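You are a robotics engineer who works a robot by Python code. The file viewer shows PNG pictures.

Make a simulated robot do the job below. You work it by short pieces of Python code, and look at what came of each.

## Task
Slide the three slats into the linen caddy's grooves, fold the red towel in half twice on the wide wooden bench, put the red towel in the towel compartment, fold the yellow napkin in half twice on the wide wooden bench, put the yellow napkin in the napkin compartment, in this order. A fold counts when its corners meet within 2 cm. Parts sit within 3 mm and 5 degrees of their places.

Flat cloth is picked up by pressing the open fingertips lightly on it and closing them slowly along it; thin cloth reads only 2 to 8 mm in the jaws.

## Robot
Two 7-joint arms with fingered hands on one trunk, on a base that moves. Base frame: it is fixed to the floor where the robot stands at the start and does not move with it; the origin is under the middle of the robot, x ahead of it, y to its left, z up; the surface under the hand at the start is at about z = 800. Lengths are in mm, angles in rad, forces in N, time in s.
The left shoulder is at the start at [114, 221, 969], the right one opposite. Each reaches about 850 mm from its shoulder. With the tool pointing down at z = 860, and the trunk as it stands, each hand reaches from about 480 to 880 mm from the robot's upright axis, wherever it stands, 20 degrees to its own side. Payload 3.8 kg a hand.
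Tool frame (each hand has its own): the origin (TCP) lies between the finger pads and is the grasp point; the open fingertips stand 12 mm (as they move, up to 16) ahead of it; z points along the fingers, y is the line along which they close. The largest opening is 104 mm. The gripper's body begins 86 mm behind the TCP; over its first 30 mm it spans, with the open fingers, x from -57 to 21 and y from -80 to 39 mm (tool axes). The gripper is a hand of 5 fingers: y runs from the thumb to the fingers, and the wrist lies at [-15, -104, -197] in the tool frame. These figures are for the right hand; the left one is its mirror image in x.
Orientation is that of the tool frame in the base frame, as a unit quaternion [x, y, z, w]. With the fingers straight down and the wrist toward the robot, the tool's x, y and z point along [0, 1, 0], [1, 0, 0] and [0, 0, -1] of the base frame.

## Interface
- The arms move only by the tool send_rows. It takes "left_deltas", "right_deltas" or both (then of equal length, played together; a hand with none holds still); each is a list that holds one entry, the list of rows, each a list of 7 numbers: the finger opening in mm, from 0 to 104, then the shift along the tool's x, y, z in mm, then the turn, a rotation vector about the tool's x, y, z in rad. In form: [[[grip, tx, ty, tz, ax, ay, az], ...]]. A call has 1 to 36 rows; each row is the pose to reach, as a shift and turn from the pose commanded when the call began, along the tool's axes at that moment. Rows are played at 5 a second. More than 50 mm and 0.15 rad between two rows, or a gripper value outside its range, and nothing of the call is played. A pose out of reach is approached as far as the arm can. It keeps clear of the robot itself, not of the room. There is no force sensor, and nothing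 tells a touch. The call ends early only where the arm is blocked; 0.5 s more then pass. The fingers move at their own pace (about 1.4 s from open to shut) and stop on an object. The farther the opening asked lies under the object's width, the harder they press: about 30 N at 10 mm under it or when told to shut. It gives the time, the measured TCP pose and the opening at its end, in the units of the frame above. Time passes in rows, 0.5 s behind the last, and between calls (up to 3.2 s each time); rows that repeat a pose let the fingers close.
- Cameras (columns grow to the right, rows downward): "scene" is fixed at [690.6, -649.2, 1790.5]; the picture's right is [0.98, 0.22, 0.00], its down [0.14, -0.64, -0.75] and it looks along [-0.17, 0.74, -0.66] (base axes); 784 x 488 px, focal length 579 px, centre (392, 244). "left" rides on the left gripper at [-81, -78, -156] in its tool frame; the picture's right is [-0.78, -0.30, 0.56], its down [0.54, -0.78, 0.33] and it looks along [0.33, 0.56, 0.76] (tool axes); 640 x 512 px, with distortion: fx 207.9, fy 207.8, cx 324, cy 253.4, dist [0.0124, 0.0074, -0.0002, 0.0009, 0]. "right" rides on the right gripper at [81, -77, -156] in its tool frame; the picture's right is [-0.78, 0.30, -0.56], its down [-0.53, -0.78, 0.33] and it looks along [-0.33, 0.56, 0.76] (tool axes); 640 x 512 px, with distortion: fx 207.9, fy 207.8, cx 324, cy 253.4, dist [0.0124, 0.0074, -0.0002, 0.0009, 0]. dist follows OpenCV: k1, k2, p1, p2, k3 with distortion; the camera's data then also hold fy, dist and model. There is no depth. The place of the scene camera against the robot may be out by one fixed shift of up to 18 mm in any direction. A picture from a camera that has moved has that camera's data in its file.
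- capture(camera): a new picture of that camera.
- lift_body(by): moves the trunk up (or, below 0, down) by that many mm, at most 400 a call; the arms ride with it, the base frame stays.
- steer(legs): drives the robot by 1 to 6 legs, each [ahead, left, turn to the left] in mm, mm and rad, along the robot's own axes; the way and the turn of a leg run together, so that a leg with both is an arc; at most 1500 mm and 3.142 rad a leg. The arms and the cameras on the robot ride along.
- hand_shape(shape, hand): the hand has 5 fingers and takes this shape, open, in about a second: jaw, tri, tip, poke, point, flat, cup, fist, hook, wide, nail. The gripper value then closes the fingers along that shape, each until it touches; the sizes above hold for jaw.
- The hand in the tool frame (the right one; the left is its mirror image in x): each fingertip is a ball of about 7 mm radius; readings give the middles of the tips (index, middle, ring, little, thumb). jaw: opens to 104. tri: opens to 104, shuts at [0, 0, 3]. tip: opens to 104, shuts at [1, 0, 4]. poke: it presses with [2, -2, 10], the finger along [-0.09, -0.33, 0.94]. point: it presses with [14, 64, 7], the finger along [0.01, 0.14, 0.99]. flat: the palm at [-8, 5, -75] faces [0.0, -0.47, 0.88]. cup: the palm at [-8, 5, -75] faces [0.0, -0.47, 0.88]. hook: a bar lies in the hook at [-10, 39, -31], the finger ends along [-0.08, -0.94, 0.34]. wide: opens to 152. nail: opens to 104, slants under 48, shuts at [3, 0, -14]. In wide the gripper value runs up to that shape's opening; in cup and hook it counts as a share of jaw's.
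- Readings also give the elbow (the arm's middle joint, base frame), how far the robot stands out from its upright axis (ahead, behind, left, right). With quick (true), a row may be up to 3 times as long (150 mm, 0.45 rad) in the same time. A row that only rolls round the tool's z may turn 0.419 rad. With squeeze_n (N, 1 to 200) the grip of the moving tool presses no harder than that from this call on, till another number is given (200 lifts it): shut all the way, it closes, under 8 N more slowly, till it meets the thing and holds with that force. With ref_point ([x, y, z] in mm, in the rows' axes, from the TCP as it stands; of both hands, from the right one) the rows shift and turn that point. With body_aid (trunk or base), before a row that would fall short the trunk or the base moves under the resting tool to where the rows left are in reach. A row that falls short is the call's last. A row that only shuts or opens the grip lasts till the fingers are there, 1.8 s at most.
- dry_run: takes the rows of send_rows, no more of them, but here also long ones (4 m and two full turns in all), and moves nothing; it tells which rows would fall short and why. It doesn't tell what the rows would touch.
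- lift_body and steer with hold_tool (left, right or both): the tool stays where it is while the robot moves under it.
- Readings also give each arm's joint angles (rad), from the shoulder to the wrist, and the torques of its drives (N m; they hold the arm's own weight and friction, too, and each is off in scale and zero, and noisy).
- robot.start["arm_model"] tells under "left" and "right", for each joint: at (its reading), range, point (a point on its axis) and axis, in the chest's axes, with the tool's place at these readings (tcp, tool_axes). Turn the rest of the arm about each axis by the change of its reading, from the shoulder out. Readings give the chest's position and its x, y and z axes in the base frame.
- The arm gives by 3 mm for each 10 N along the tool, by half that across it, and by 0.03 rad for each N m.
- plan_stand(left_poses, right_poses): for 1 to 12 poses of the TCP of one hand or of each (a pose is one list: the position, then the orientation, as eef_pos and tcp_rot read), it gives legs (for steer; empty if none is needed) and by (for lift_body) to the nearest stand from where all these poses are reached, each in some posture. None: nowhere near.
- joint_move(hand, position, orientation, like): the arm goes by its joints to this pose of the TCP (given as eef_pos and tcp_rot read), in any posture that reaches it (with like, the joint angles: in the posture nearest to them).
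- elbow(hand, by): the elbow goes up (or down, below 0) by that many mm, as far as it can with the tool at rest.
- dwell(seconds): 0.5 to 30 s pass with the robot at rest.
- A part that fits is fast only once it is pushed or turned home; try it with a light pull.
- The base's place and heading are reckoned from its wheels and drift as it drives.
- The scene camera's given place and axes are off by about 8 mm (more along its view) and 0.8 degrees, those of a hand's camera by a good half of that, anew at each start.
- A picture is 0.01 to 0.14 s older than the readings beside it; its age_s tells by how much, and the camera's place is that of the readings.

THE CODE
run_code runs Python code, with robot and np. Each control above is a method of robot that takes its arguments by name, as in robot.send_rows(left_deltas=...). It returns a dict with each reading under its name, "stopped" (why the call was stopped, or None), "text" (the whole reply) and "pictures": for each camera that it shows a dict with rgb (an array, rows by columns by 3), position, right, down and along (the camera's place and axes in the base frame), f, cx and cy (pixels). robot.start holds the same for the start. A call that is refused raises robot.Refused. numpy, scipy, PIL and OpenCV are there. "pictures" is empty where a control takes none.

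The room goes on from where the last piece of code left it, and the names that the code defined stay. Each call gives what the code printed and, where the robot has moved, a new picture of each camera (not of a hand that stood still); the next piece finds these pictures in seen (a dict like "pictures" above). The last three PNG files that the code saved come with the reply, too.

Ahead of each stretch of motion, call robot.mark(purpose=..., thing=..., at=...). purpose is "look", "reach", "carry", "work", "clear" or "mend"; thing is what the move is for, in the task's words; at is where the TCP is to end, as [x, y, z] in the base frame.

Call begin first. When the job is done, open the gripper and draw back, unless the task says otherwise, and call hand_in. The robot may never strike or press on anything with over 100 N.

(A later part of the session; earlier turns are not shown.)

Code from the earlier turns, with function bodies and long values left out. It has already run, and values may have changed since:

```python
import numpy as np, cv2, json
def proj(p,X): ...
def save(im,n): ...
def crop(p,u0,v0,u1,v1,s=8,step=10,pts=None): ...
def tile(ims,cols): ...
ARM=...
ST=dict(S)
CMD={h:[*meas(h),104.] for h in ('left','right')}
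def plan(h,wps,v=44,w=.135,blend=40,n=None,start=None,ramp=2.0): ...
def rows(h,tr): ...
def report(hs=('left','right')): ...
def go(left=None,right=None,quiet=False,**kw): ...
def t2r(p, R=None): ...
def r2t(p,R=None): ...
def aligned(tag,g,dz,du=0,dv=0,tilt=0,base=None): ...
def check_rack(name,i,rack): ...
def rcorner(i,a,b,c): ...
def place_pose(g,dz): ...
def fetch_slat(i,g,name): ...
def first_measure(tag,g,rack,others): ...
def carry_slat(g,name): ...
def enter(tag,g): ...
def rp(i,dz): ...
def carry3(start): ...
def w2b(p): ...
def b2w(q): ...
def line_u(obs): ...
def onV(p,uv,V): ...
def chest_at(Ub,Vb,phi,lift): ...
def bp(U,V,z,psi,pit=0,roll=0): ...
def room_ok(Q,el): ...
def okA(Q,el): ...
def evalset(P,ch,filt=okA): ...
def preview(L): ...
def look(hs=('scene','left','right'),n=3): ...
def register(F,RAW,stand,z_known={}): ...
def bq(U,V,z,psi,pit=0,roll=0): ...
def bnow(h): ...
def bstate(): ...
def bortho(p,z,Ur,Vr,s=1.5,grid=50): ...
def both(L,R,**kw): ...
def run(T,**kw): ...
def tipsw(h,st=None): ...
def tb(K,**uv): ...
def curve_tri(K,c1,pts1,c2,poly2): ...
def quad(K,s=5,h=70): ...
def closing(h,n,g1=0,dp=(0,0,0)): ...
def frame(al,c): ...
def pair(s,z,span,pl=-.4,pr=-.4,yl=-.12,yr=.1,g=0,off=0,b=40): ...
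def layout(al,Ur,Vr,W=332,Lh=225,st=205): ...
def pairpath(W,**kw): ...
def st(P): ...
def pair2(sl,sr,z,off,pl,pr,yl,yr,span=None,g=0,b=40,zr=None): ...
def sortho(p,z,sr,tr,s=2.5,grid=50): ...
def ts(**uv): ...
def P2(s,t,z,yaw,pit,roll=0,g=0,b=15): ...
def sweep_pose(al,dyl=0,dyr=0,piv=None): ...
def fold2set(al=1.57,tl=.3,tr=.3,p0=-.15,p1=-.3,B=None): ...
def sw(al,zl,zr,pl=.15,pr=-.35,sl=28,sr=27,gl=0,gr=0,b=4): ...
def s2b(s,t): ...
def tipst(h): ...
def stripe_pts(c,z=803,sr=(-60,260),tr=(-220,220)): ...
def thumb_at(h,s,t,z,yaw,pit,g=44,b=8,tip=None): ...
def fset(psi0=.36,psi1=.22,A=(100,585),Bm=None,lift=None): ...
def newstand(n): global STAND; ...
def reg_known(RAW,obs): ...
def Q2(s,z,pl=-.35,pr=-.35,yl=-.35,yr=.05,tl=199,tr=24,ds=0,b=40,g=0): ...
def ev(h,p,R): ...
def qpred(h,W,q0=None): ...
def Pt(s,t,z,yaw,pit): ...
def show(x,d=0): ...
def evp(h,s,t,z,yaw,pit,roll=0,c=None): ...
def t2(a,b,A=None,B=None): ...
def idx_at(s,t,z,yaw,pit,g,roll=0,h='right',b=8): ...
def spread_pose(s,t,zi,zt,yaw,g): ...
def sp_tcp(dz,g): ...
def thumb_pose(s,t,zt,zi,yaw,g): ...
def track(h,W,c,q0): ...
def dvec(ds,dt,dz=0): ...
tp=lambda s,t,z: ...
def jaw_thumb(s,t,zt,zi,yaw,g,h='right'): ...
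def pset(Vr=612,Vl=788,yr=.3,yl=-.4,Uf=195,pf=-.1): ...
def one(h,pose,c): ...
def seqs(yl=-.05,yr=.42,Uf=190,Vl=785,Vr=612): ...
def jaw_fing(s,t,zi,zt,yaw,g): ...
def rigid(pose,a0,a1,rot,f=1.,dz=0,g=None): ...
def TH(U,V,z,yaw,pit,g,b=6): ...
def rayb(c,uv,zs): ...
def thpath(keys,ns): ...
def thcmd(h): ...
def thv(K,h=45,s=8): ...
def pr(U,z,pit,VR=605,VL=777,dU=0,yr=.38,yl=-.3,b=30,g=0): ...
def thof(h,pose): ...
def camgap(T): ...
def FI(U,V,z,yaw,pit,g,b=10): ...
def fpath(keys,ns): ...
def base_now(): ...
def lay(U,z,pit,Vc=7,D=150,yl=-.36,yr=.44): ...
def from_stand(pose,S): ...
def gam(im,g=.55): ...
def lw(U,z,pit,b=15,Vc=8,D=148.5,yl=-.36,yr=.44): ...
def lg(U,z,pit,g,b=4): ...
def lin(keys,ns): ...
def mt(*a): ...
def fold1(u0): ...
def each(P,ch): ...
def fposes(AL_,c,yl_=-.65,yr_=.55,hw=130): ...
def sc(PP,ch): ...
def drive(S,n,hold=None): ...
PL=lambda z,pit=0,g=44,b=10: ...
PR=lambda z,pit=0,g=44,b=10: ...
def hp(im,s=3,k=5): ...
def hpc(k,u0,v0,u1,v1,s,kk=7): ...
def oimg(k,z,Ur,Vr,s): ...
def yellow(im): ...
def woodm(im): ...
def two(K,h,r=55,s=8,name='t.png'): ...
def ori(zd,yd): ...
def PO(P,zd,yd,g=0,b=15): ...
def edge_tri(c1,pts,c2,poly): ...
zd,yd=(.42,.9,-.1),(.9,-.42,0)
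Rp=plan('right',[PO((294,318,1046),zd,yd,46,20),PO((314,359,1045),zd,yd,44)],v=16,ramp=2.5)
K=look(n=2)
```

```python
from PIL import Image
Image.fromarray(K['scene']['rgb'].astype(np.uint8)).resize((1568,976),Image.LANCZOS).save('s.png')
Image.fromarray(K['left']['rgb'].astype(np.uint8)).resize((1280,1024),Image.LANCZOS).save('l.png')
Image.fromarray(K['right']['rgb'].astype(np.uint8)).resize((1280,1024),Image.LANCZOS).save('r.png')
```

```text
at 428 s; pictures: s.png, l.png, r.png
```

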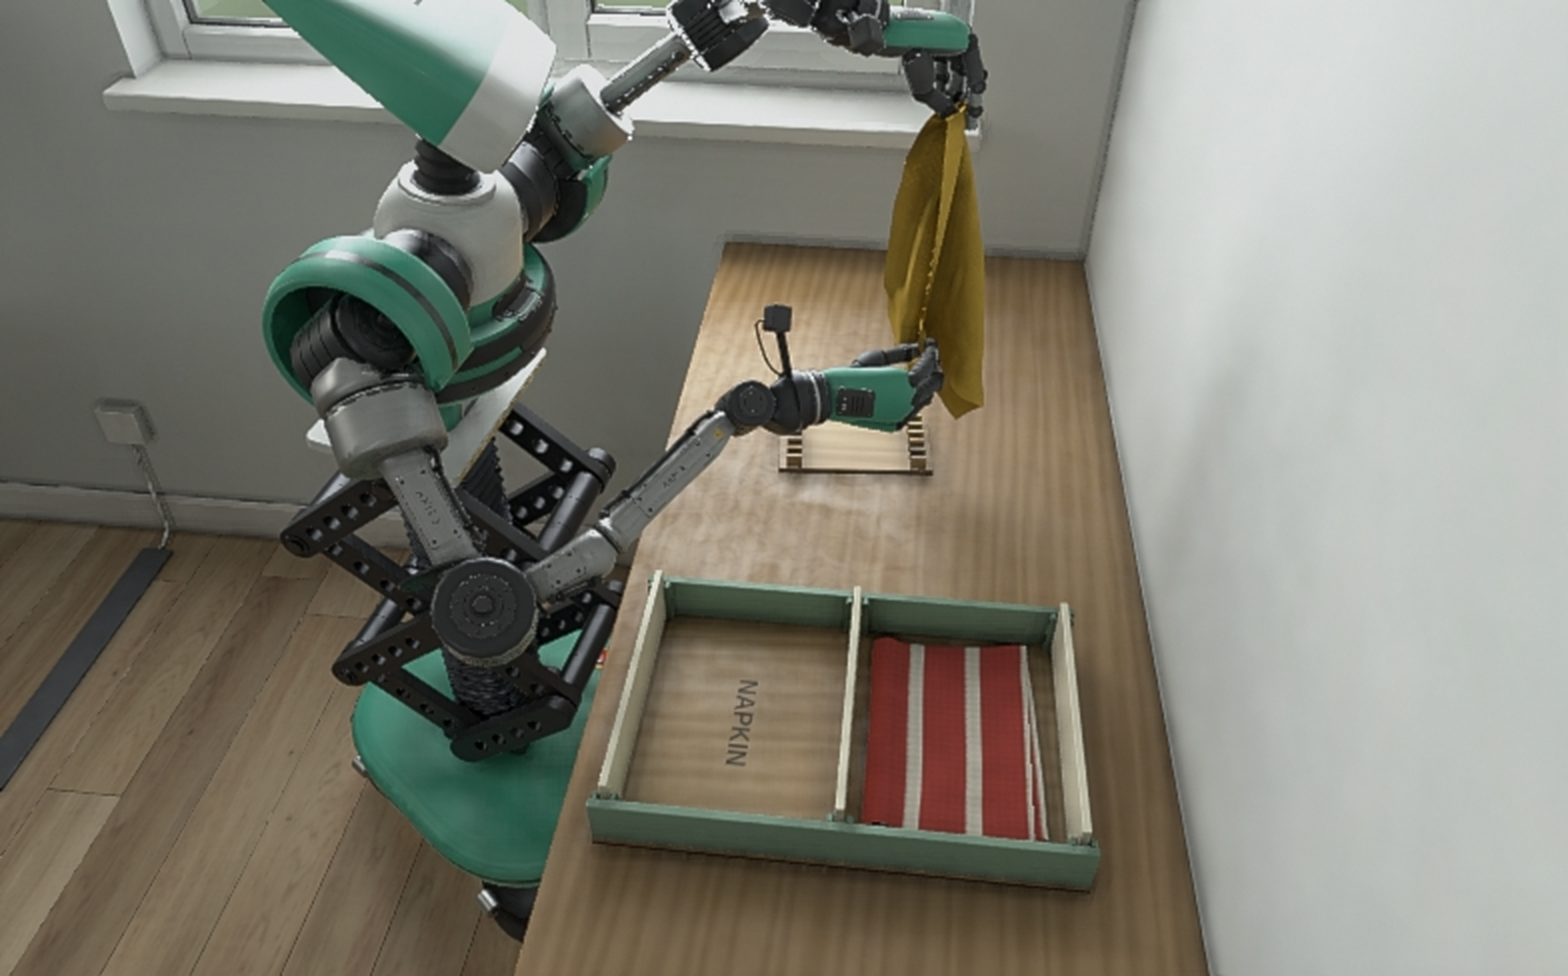

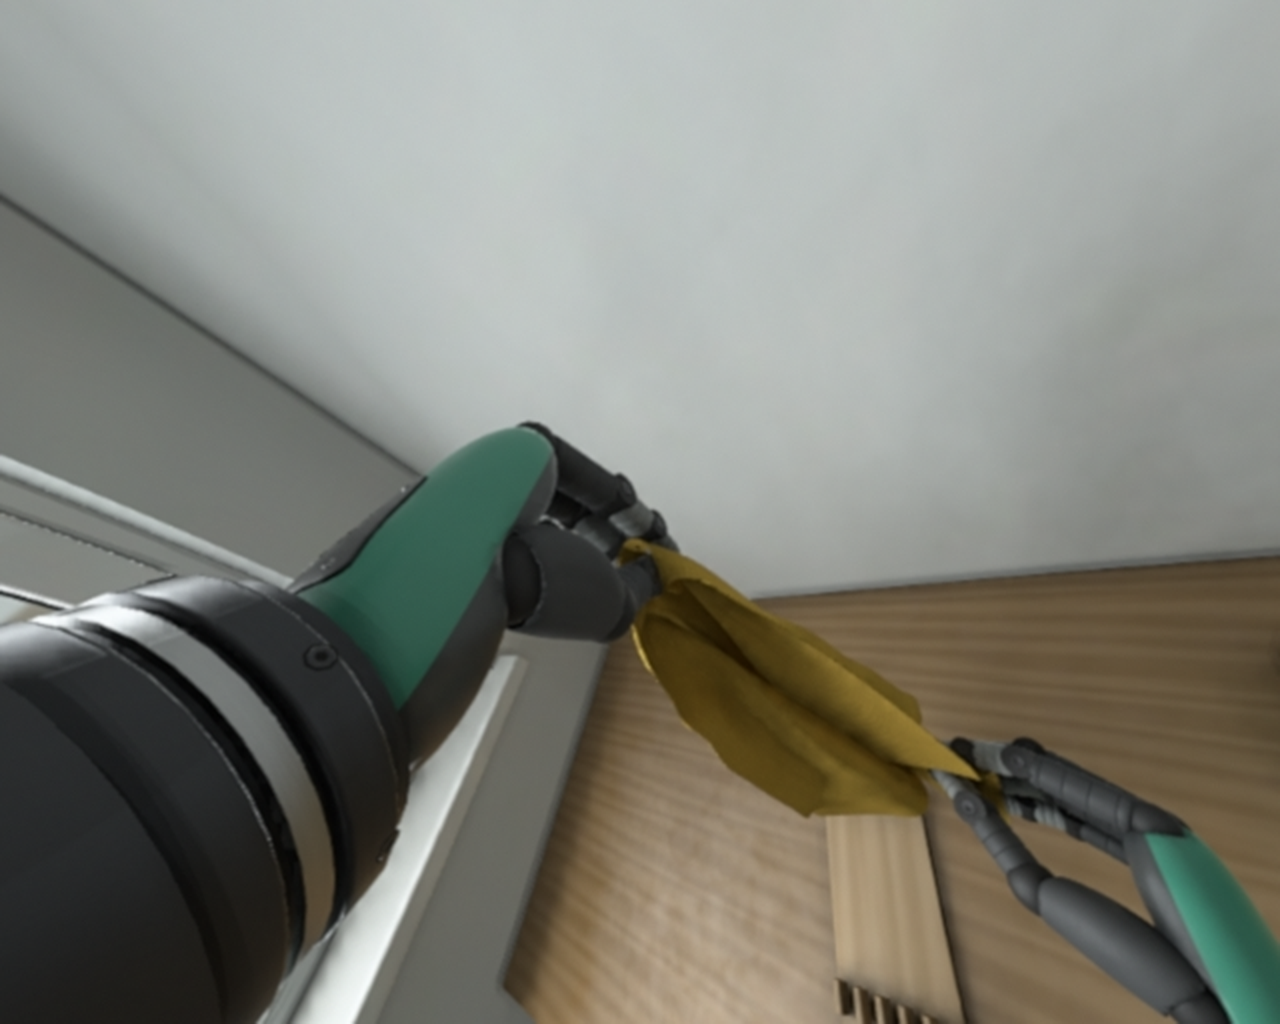

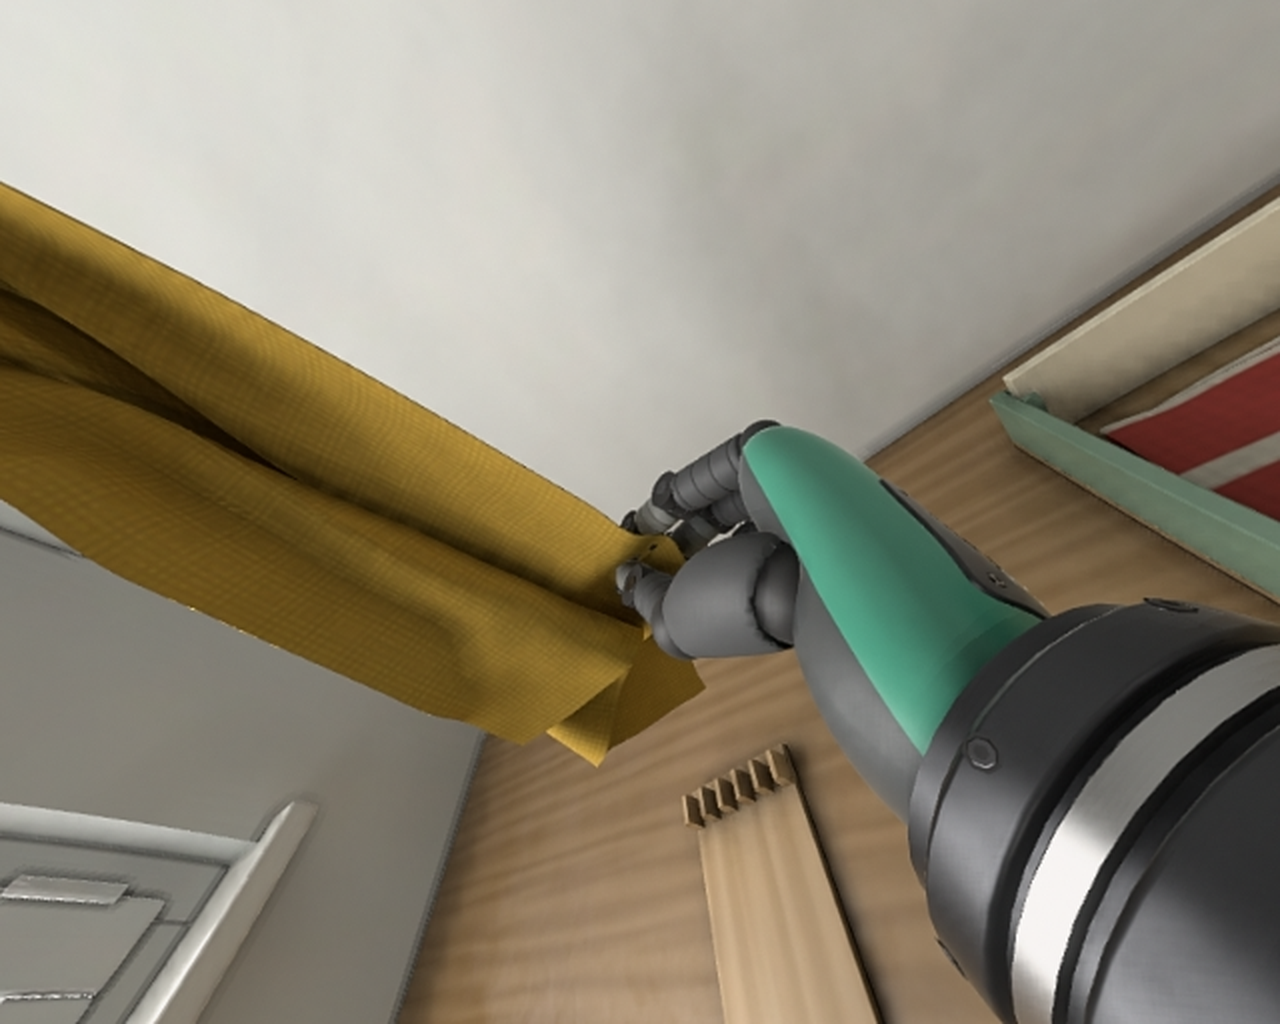

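```python
from scipy.spatial.transform import Rotation as Rot, Slerp
def bpos(h): return w2b(r2t(CMD[h][0],CMD[h][1])[0])
L0=bpos('left');R0=bpos('right');print(L0.round(),R0.round(),np.linalg.norm(L0-R0))
RL0=r2t(CMD['left'][0],CMD['left'][1])[1];RR0=r2t(CMD['right'][0],CMD['right'][1])[1]
def sl(A,B,f): return Slerp([0,1],Rot.from_matrix([A,B]))(f).as_matrix()
def swing(La,Ra,Lb,Rb,RLa,RRa,RLb,RRb,n,bump=0,gl=0,gr=0):
    T={'left':[],'right':[]}
    ma,mb=(La+Ra)/2,(Lb+Rb)/2;ea,eb=La-Ra,Lb-Rb;la,lb=np.linalg.norm(ea),np.linalg.norm(eb)
    rv=Rot.align_vectors([eb/lb],[ea/la])[0].as_rotvec()
    k=np.arange(n)+.5;vel=np.minimum(1,np.minimum(k,n-k)/2.5);u=np.cumsum(vel)/vel.sum();u=np.minimum(u,1)
    for f in u:
        e=Rot.from_rotvec(rv*f).apply(ea/la)*(la+(lb-la)*f);m=ma+(mb-ma)*f+[0,0,bump*np.sin(np.pi*f)]
        T['left'].append((*t2r(b2w(m+e/2),sl(RLa,RLb,f)),gl));T['right'].append((*t2r(b2w(m-e/2),sl(RRa,RRb,f)),gr))
    return T
Lb=np.array([315,518,1195.]);Rb=np.array([315,272,1195.])
T=swing(L0,R0,Lb,Rb,RL0,RR0,bp(*Lb,-.15,-.3)[1],bp(*Rb,.15,-.3)[1],18,bump=12)
print(camgap(T))
for h in T:
    for q in qpred(h,T[h][2::3]): print(h,q)
print(robot.dry_run(left_deltas=[rows('left',T['left'])],right_deltas=[rows('right',T['right'])])['text'][:600])
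print([ARM[h]['rng'].round(2).tolist() for h in T])
```

```text
[ 330.  415. 1285.] [ 314.  359. 1045.] 246.96558464693013
121.58323549146378
left (array([ 2.37,  0.38, -1.5 ,  1.36,  1.08, -1.83,  1.27]), array([  53.,  661., 1298.]))
left (array([ 2.38,  0.53, -1.5 ,  1.5 ,  1.14, -1.74,  1.19]), array([  44.,  705., 1290.]))
left (array([ 2.36,  0.68, -1.49,  1.62,  1.18, -1.65,  1.11]), array([  35.,  744., 1275.]))
left (array([ 2.31,  0.81, -1.47,  1.74,  1.21, -1.55,  1.03]), array([  26.,  777., 1253.]))
left (array([ 2.23,  0.93, -1.44,  1.84,  1.22, -1.45,  0.95]), array([  18.,  803., 1227.]))
left (array([ 2.17,  0.99, -1.41,  1.89,  1.23, -1.4 ,  0.89]), array([  13.,  814., 1211.]))
right (array([ 1.13,  0.78, -1.02,  2.02,  0.38, -0.61,  2.18]), array([ -71.,  -39., 1013.]))
right (array([ 1.42,  0.87, -1.15,  2.  ,  0.74, -0.69,  1.83]), array([ -66.,  -59., 1076.]))
right (array([ 1.57,  0.85, -1.13,  1.94,  0.99, -0.89,  1.44]), array([ -55.,  -55., 1106.]))
right (array([ 1.76,  0.79, -1.18,  1.85,  1.12, -1.08,  1.16]), array([ -41.,  -43., 1146.]))
right (array([ 1.95,  0.69, -1.26,  1.73,  1.19, -1.23,  0.93]), array([ -28.,  -22., 1190.]))
right (array([ 2.01,  0.61, -1.26,  1.66,  1.17, -1.34,  0.79]), array([ -17.,   -2., 1207.]))
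every row is in reach
left fingertips at the last pose, as now bent (base frame): [[602.0, 579.0, 1193.0], [599.0, 598.0, 1193.0], [595.0, 616.0, 1195.0], [594.0, 631.0, 1208.0], [593.0, 588.0, 1197.0]]
right fingertips at the last pose, as now bent (base frame): [[625.0, 354.0, 1193.0], [626.0, 334.0, 1194.0], [628.0, 317.0, 1194.0], [630.0, 301.0, 1207.0], [618.0, 345.0, 1195.0]]
[[[-1.15, 2.97], [-0.4, 2.57], [-2.57, 2.57], [0.03, 2.51], [-2.86, 2.86], [-2.01, 2.01], [-3.0, 3.0]], [[-1.15, 2.97], [-0.4, 2.57], [-2.57, 2.57], [0.03, 2.51], [-2.86, 2.86], [-2.01, 2.01], [-3.0, 3.0]]]
at 428 s; pictures: scene
```

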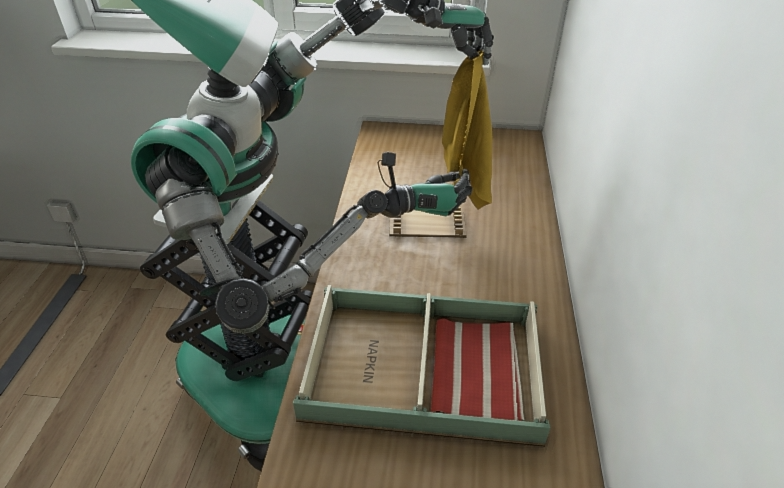

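```python
Lb=np.array([315,515,1195.]);Rb=np.array([315,273,1195.])
T=swing(L0,R0,Lb,Rb,RL0,RR0,bp(*Lb,-.15,-.3)[1],bp(*Rb,.15,-.3)[1],18,bump=12)
robot.mark(purpose='work',thing='yellow napkin',at=[float(x) for x in T['right'][-1][0]])
print(run(T))
```

```text
left pos [ 591.5  584.6 1195.4] err [ 1.4 -0.9  0.4] rot err [-0.001, -0.005, -0.004] grip 0.5 q [2.154, 0.974, -1.391, 1.88, 1.222, -1.396, 0.892] elbow [262.3, 846.9, 1212.0]
right pos [ 615.8  343.7 1192.8] err [-1.1 -1.3 -2.2] rot err [0.002, -0.006, -0.005] grip 2.1 q [2.005, 0.613, -1.26, 1.669, 1.162, -1.34, 0.803] elbow [318.0, 34.7, 1205.3]
chest [42.4, 406.1, 1134.8] bow 0.162 base [26.5, 401.3, -0.02] t 431.9
True
at 432 s; pictures: scene, right, left
```

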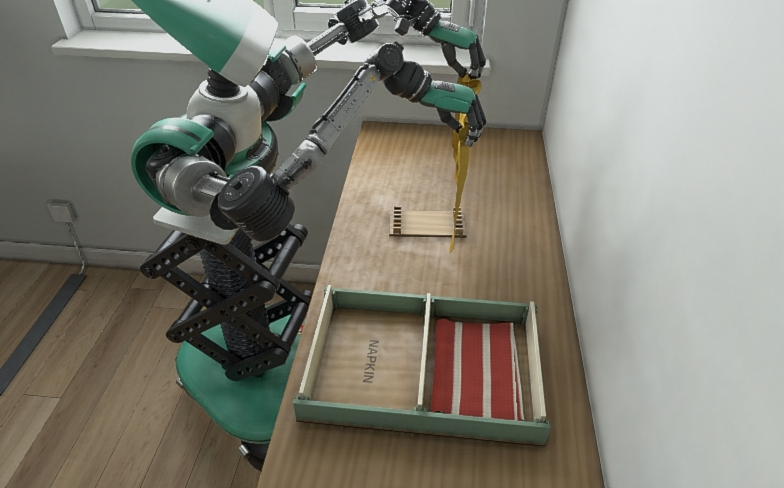

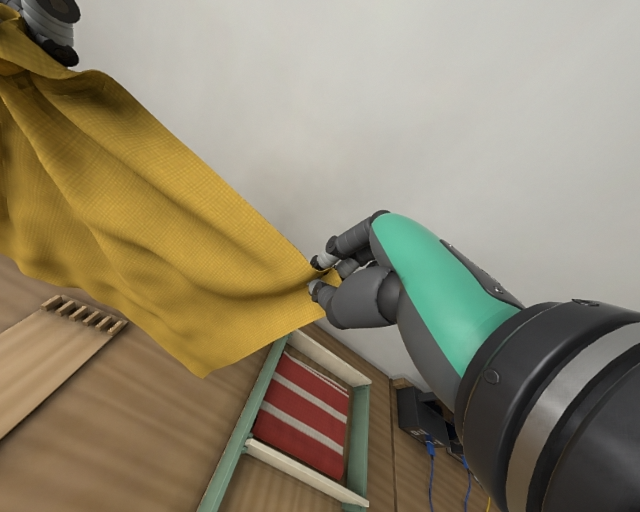

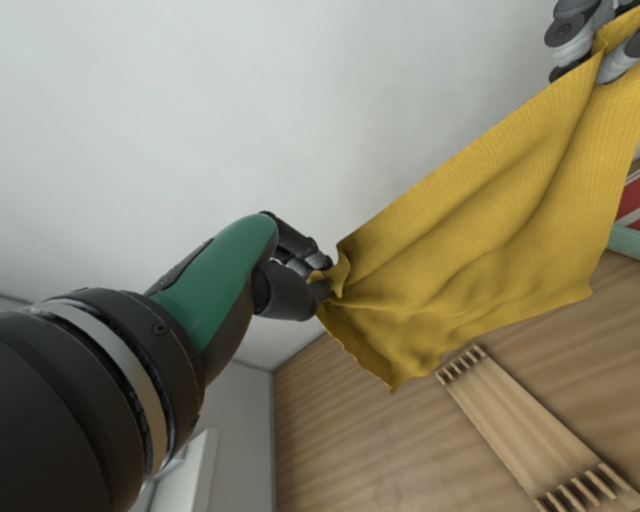

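```python
K=look(n=3)
def big(K,cs=('scene','left','right')):
    for c in cs:
        im=Image.fromarray(np.clip(K[c]['rgb'],0,255).astype(np.uint8));im.resize((im.width*2,im.height*2),Image.LANCZOS).save(c[0]+'.png')
big(K)
```

```text
at 434 s; pictures: s.png, l.png, r.png
```

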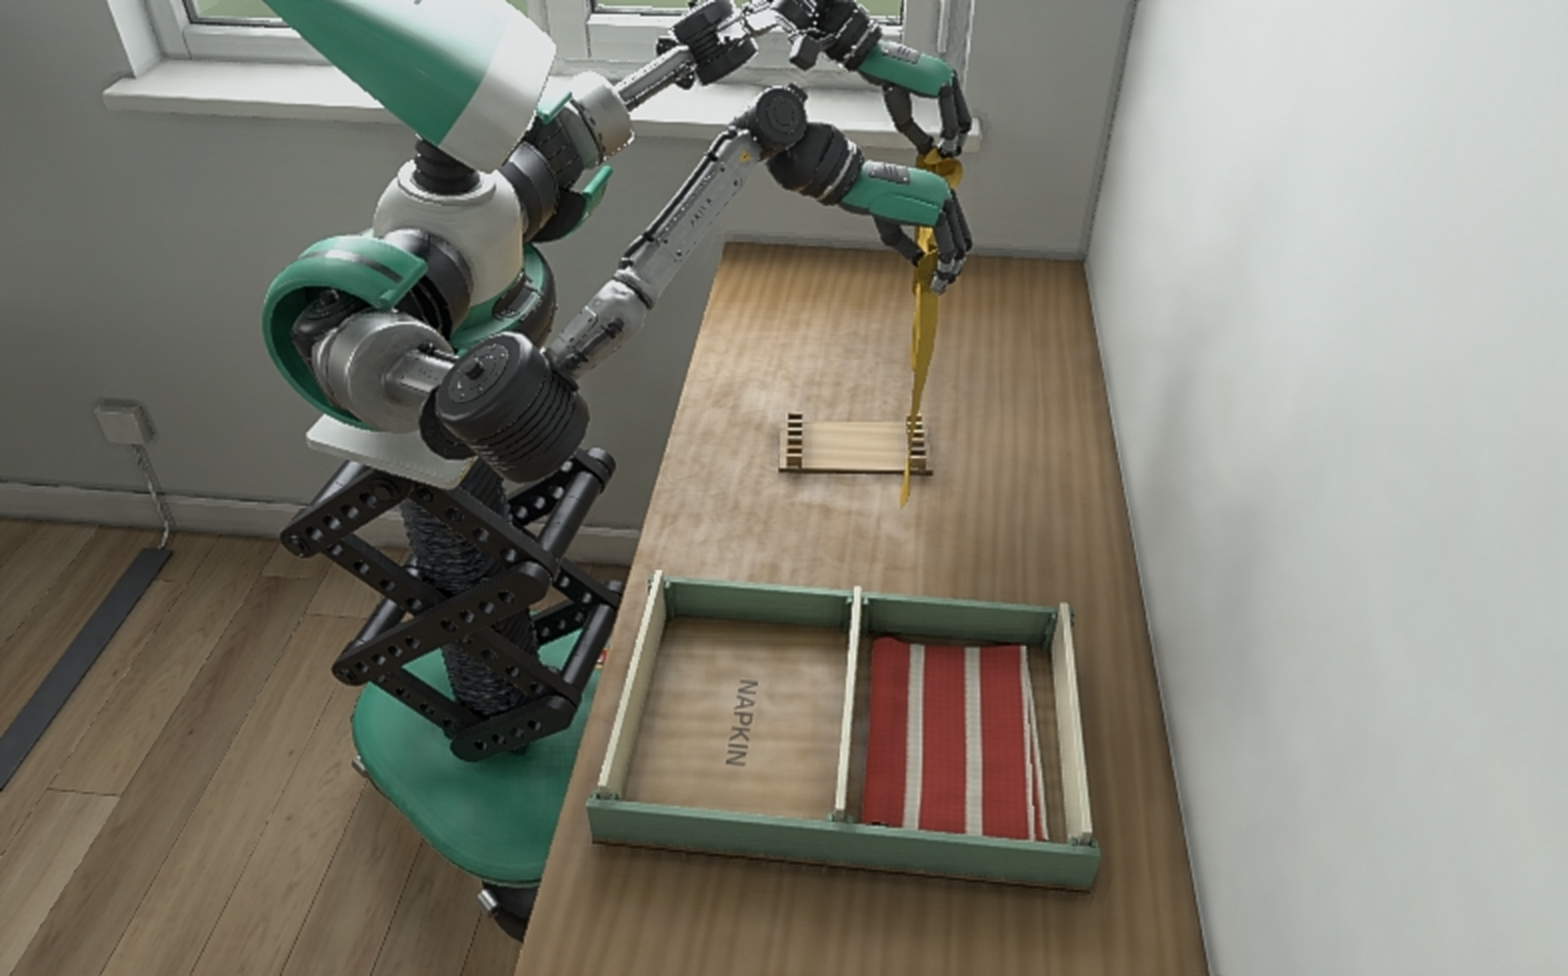

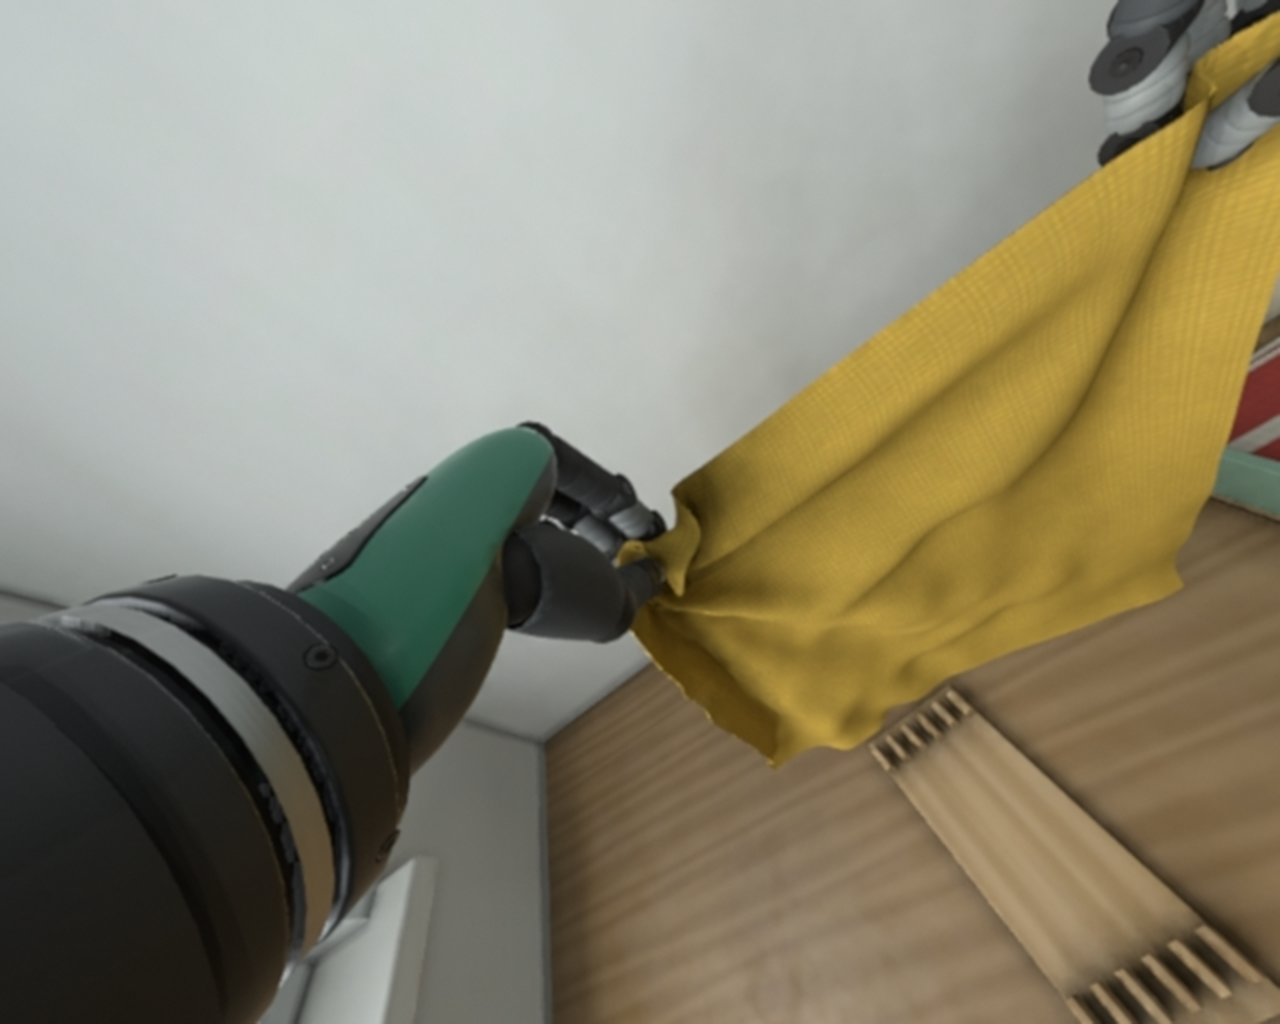

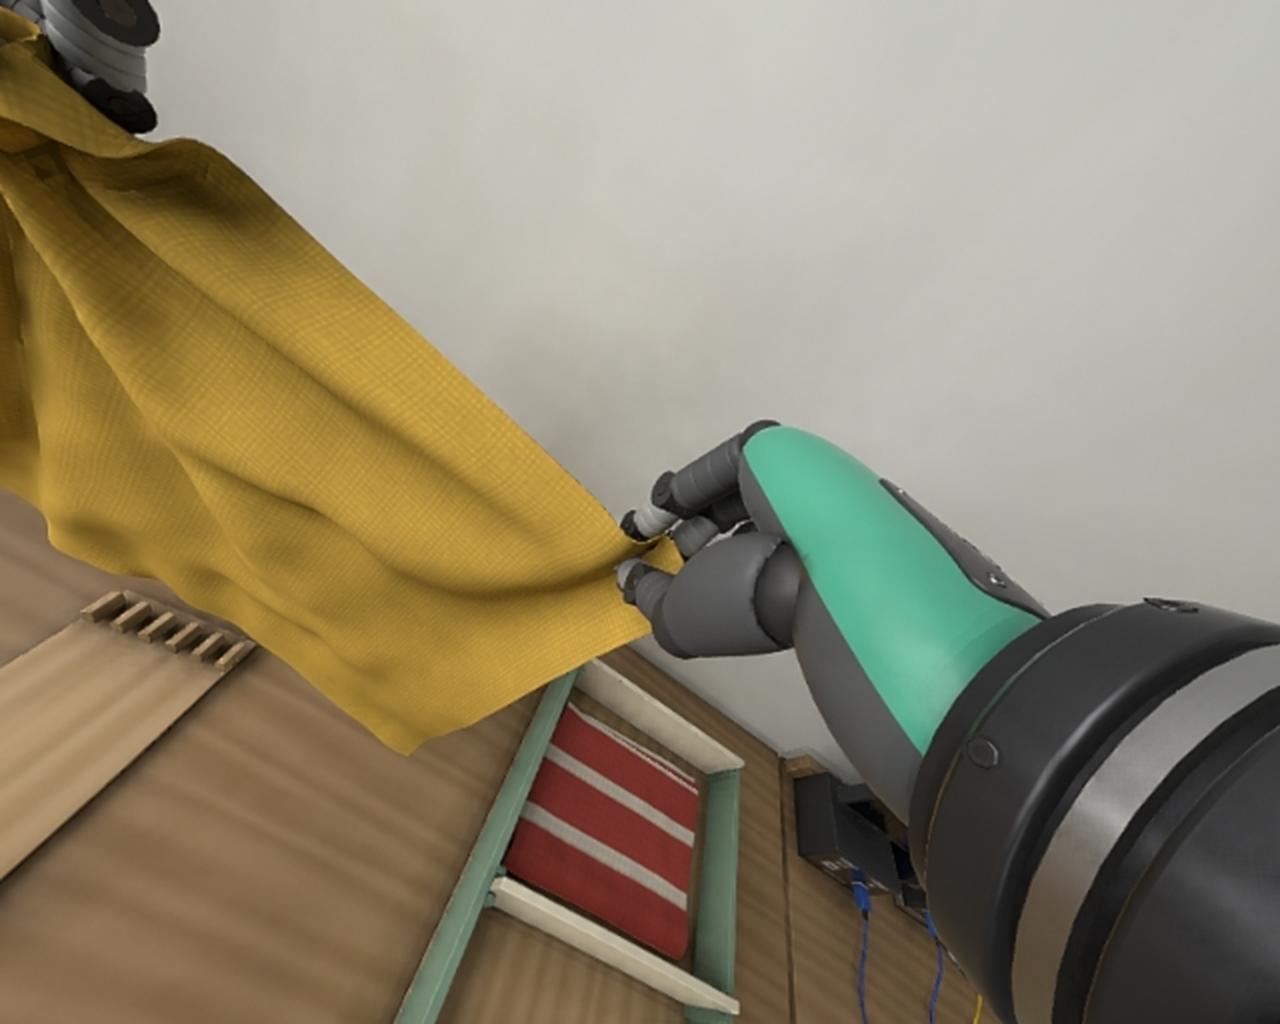

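```python
K=look(n=6)
a=gam(crop(K['right'],0,0,130,130,s=7,step=20));b=gam(crop(K['left'],285,220,385,350,s=7,step=20))
save(tile([a,b],2),'t.png')
a=gam(crop(K['left'],520,0,640,110,s=7,step=20));b=gam(crop(K['right'],285,230,385,340,s=7,step=20))
save(tile([a,b],2),'u.png')
save(gam(crop(K['scene'],435,50,505,160,s=9,step=20)),'v.png')
```

```text
at 434 s; pictures: t.png, u.png, v.png
```

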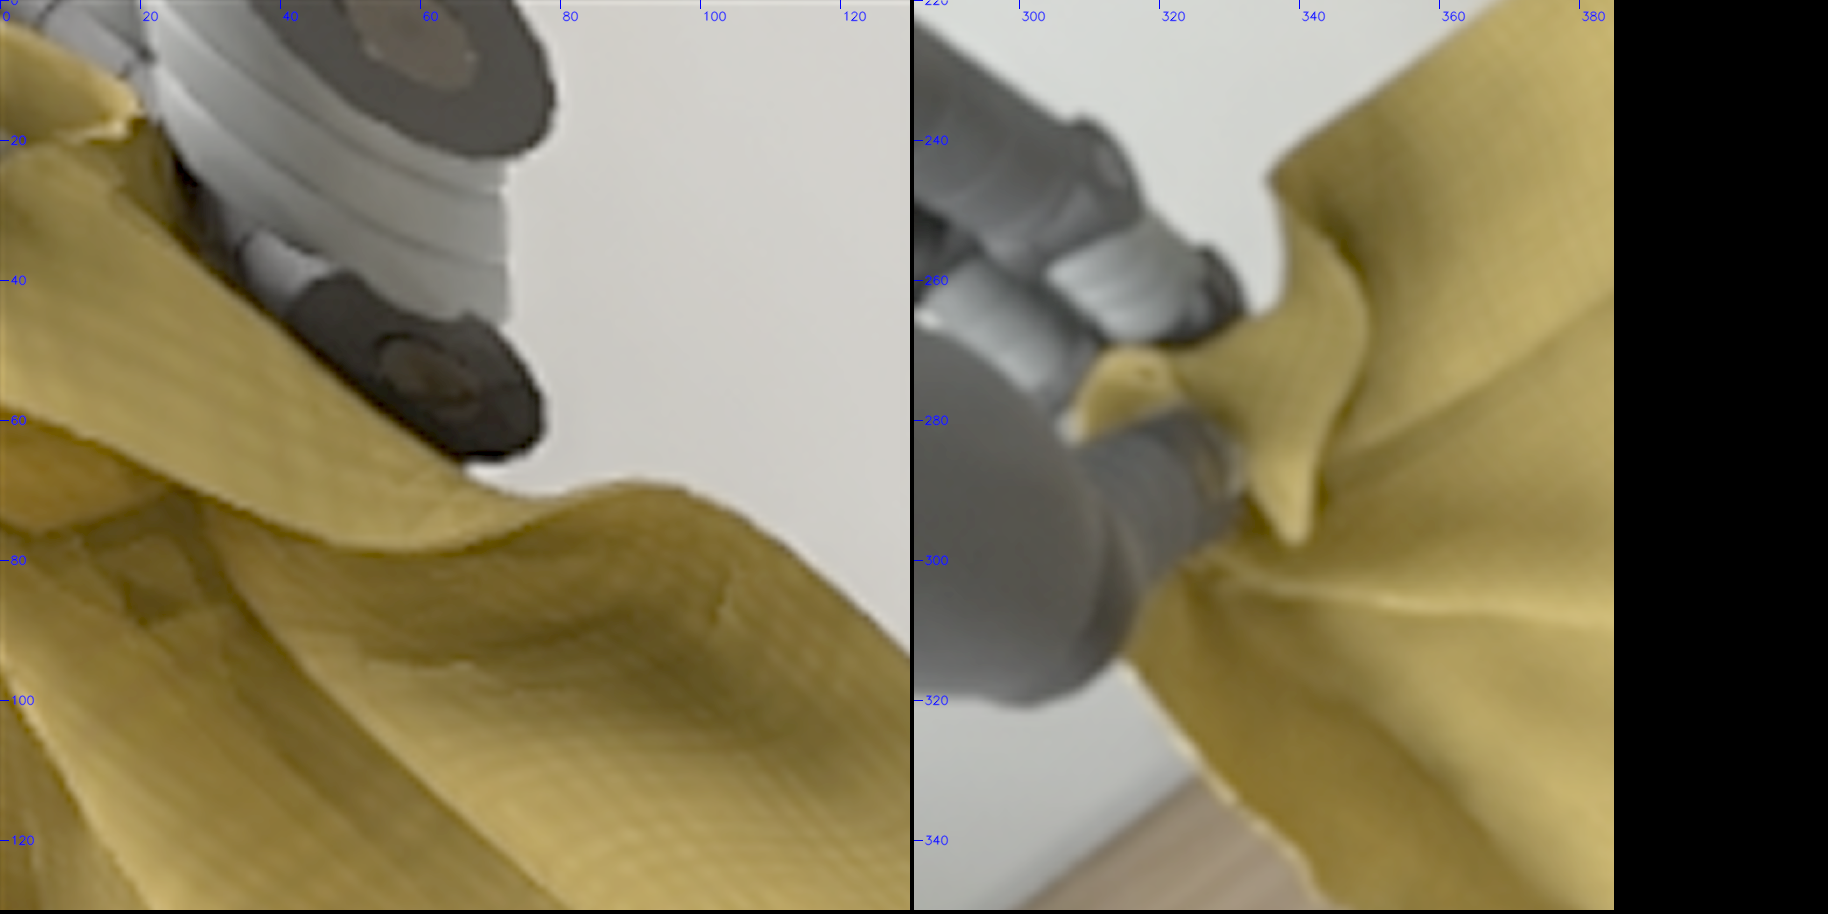

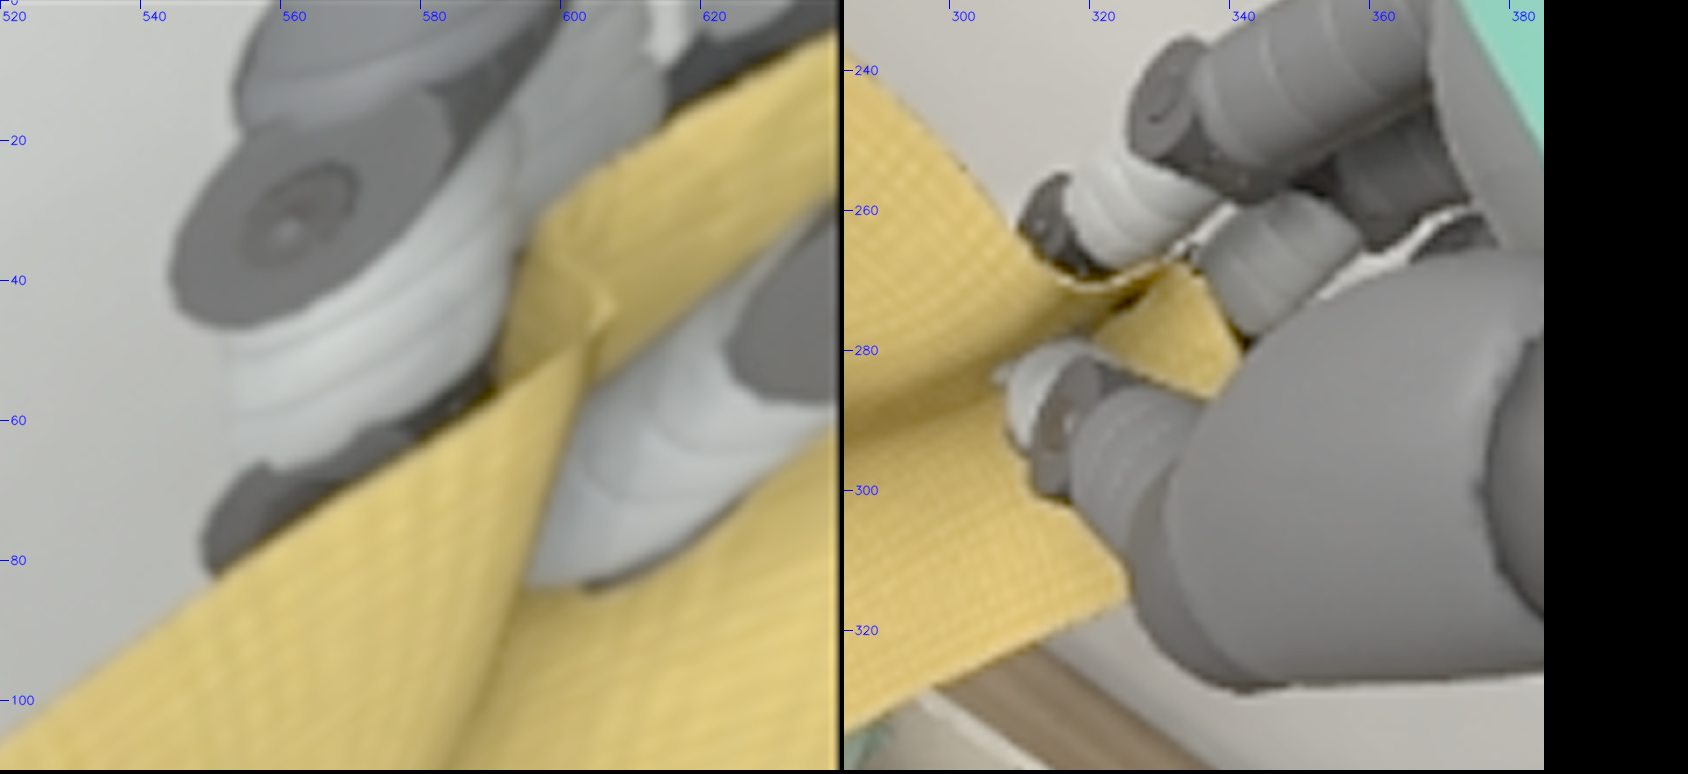

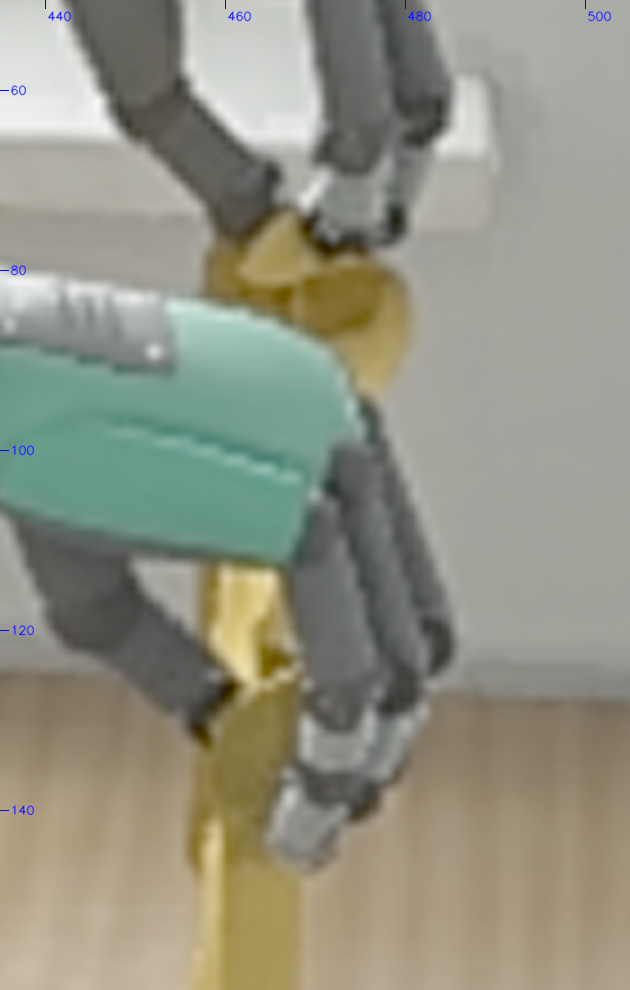

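```python
L0=bpos('left');R0=bpos('right')
RL0=r2t(CMD['left'][0],CMD['left'][1])[1];RR0=r2t(CMD['right'][0],CMD['right'][1])[1]
Rb=np.array([330,355,1287.]);Lb=np.array([316,425,1062.])
RLb=ori((.45,-.88,-.2),(.89,.45,0))
T=swing(L0,R0,Lb,Rb,RL0,RR0,RLb,bp(*Rb,-.2,-.35)[1],18,bump=10)
print(np.linalg.norm(Lb-Rb),camgap(T))
for h in T:
    for q in qpred(h,T[h][2::3]): print(h,q)
print(robot.dry_run(left_deltas=[rows('left',T['left'])],right_deltas=[rows('right',T['right'])])['text'][:100])
p,R,_=T['left'][-1];print(w2b(r2t(p+R@[-81,-77,-156])).round());p,R,_=T['right'][-1];print(w2b(r2t(p+R@[81,-77,-156])).round())
```

```text
236.05296015936761 118.64988296584217
left (array([ 2.08,  1.05, -1.36,  1.95,  1.21, -1.31,  1.04]), array([   6.,  828., 1192.]))
left (array([ 1.88,  1.16, -1.26,  2.06,  1.14, -1.16,  1.28]), array([  -9.,  846., 1159.]))
left (array([ 1.86,  1.24, -1.38,  2.15,  1.01, -0.93,  1.63]), array([ -28.,  861., 1149.]))
left (array([ 1.64,  1.26, -1.32,  2.22,  0.73, -0.8 ,  2.03]), array([ -32.,  864., 1125.]))
left (array([ 1.51,  1.22, -1.36,  2.25,  0.32, -0.74,  2.55]), array([ -23.,  857., 1106.]))
left (array([ 1.47,  1.17, -1.43,  2.25,  0.07, -0.77,  2.88]), array([ -11.,  848., 1095.]))
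right (array([ 2.04,  0.57, -1.25,  1.61,  1.16, -1.38,  0.81]), array([ -13.,    8., 1217.]))
right (array([ 2.1 ,  0.49, -1.25,  1.52,  1.14, -1.45,  0.84]), array([  -7.,   28., 1234.]))
right (array([ 2.15,  0.4 , -1.25,  1.43,  1.11, -1.51,  0.88]), array([  -1.,   53., 1251.]))
right (array([ 2.19,  0.3 , -1.26,  1.34,  1.07, -1.56,  0.93]), array([   4.,   81., 1264.]))
right (array([ 2.22,  0.19, -1.27,  1.25,  1.03, -1.6 ,  0.99]), array([   9.,  111., 1273.]))
right (array([ 2.23,  0.13, -1.28,  1.2 ,  1.  , -1.62,  1.03]), array([  11.,  130., 1276.]))
every row is in reach
left fingertips at the last pose, as now bent (base frame): [[615.0, 496.0, 10
[ 185.  512. 1172.]
[ 223.  459. 1407.]
at 434 s; pictures: scene
```

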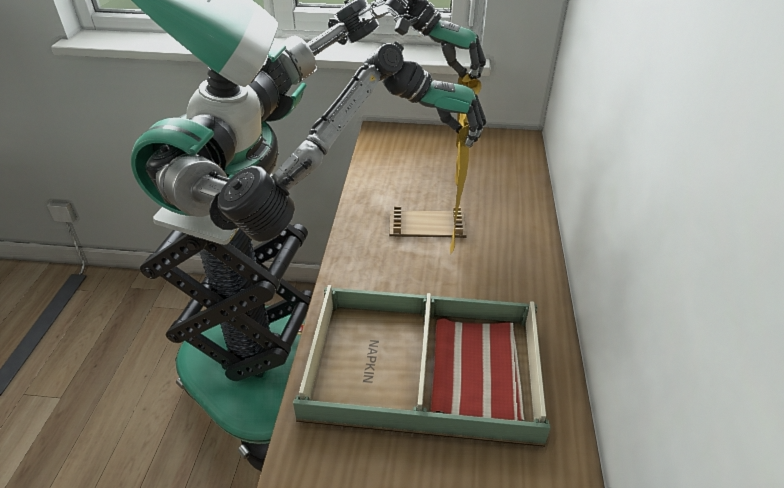

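```python
Rb=np.array([335,295,1287.]);Lb=np.array([322,366,1062.])
RLb=ori((.48,-.86,-.2),(.87,.48,0))
T=swing(L0,R0,Lb,Rb,RL0,RR0,RLb,bp(*Rb,-.25,-.35)[1],18,bump=10)
print(np.linalg.norm(Lb-Rb),camgap(T))
for h in T:
    for q in qpred(h,T[h][2::3]): print(h,q)
ex=[PO((330,370,1030),(.42,-.9,-.1),(.9,.42,0))[:3],PO((330,370,1030),(.25,-.96,-.1),(.96,.25,0))[:3]]
print(qpred('left',T['left'][2::3]+ex)[-2:])
print(robot.dry_run(left_deltas=[rows('left',T['left'])],right_deltas=[rows('right',T['right'])])['text'][:100])
```

```text
236.29430801439125 118.51885872577029
left (array([ 2.09,  1.03, -1.38,  1.95,  1.2 , -1.31,  1.06]), array([   9.,  824., 1195.]))
left (array([ 1.94,  1.1 , -1.33,  2.05,  1.1 , -1.16,  1.35]), array([   1.,  837., 1168.]))
left (array([ 1.79,  1.14, -1.31,  2.14,  0.92, -1.02,  1.71]), array([  -2.,  843., 1144.]))
left (array([ 1.67,  1.11, -1.36,  2.2 ,  0.62, -0.92,  2.15]), array([   4.,  838., 1125.]))
left (array([ 1.44,  1.01, -1.3 ,  2.2 ,  0.26, -0.93,  2.56]), array([  22.,  818., 1085.]))
left (array([ 1.3 ,  0.91, -1.25,  2.17,  0.05, -0.97,  2.75]), array([  32.,  797., 1052.]))
right (array([ 2.04,  0.58, -1.25,  1.62,  1.16, -1.39,  0.8 ]), array([ -15.,    5., 1215.]))
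right (array([ 2.09,  0.53, -1.23,  1.53,  1.14, -1.46,  0.82]), array([ -11.,   19., 1230.]))
right (array([ 2.13,  0.46, -1.23,  1.45,  1.1 , -1.52,  0.86]), array([  -6.,   37., 1244.]))
right (array([ 2.17,  0.38, -1.24,  1.37,  1.06, -1.57,  0.9 ]), array([  -1.,   58., 1256.]))
right (array([ 2.19,  0.31, -1.25,  1.31,  1.01, -1.62,  0.96]), array([   4.,   79., 1264.]))
right (array([ 2.2 ,  0.26, -1.26,  1.28,  0.98, -1.64,  1.  ]), array([   7.,   92., 1266.]))
[(array([ 1.1 ,  0.92, -1.17,  2.1 , -0.18, -0.75,  2.88]), array([  12.,  803., 1020.])), (array([ 1.17,  0.99, -1.22,  2.02, -0.11, -0.45,  2.88]), array([   8.,  816., 1039.]))]
every row is in reach
left fingertips at the last pose, as now bent (base frame): [[627.0, 438.0, 10
at 434 s; pictures: scene
```

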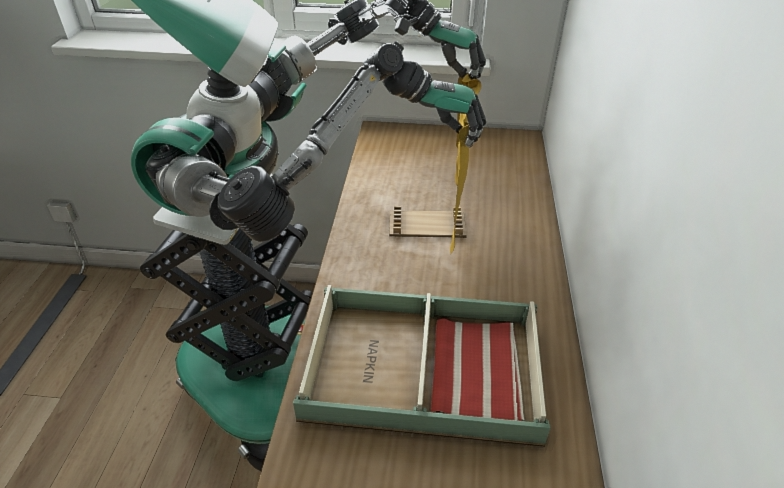

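```python
robot.mark(purpose='mend',thing='yellow napkin',at=[float(x) for x in T['left'][-1][0]])
p,R,_=T['left'][-1]
T2={'left':T['left']+[(p,R,16),(p-R[:,2]*2,R,34),(p-R[:,2]*7-[0,0,3],R,50),(p-R[:,2]*18-[0,0,9],R,54),(p-R[:,2]*31-[0,0,16],R,54),(p-R[:,2]*41-[0,0,21],R,54),(p-R[:,2]*45-[0,0,23],R,54)],'right':T['right']}
print(run(T2))
```

```text
left pos [ 590.9  473.5 1048.8] err [ 3.  -0.6  0.8] rot err [0.002, -0.008, -0.002] grip 52.9 q [1.11, 1.044, -1.114, 2.276, 0.0, -0.906, 2.74] elbow [234.3, 862.9, 1043.9]
right pos [ 634.1  367.  1285.7] err [-0.2 -2.  -1.3] rot err [0.006, 0.001, 0.002] grip 2.1 q [2.248, 0.283, -1.344, 1.283, 1.056, -1.597, 1.028] elbow [323.1, 122.2, 1278.3]
chest [41.8, 406.4, 1135.6] bow 0.162 base [26.5, 401.4, -0.02] t 440.0
True
at 440 s; pictures: scene, right, left
```

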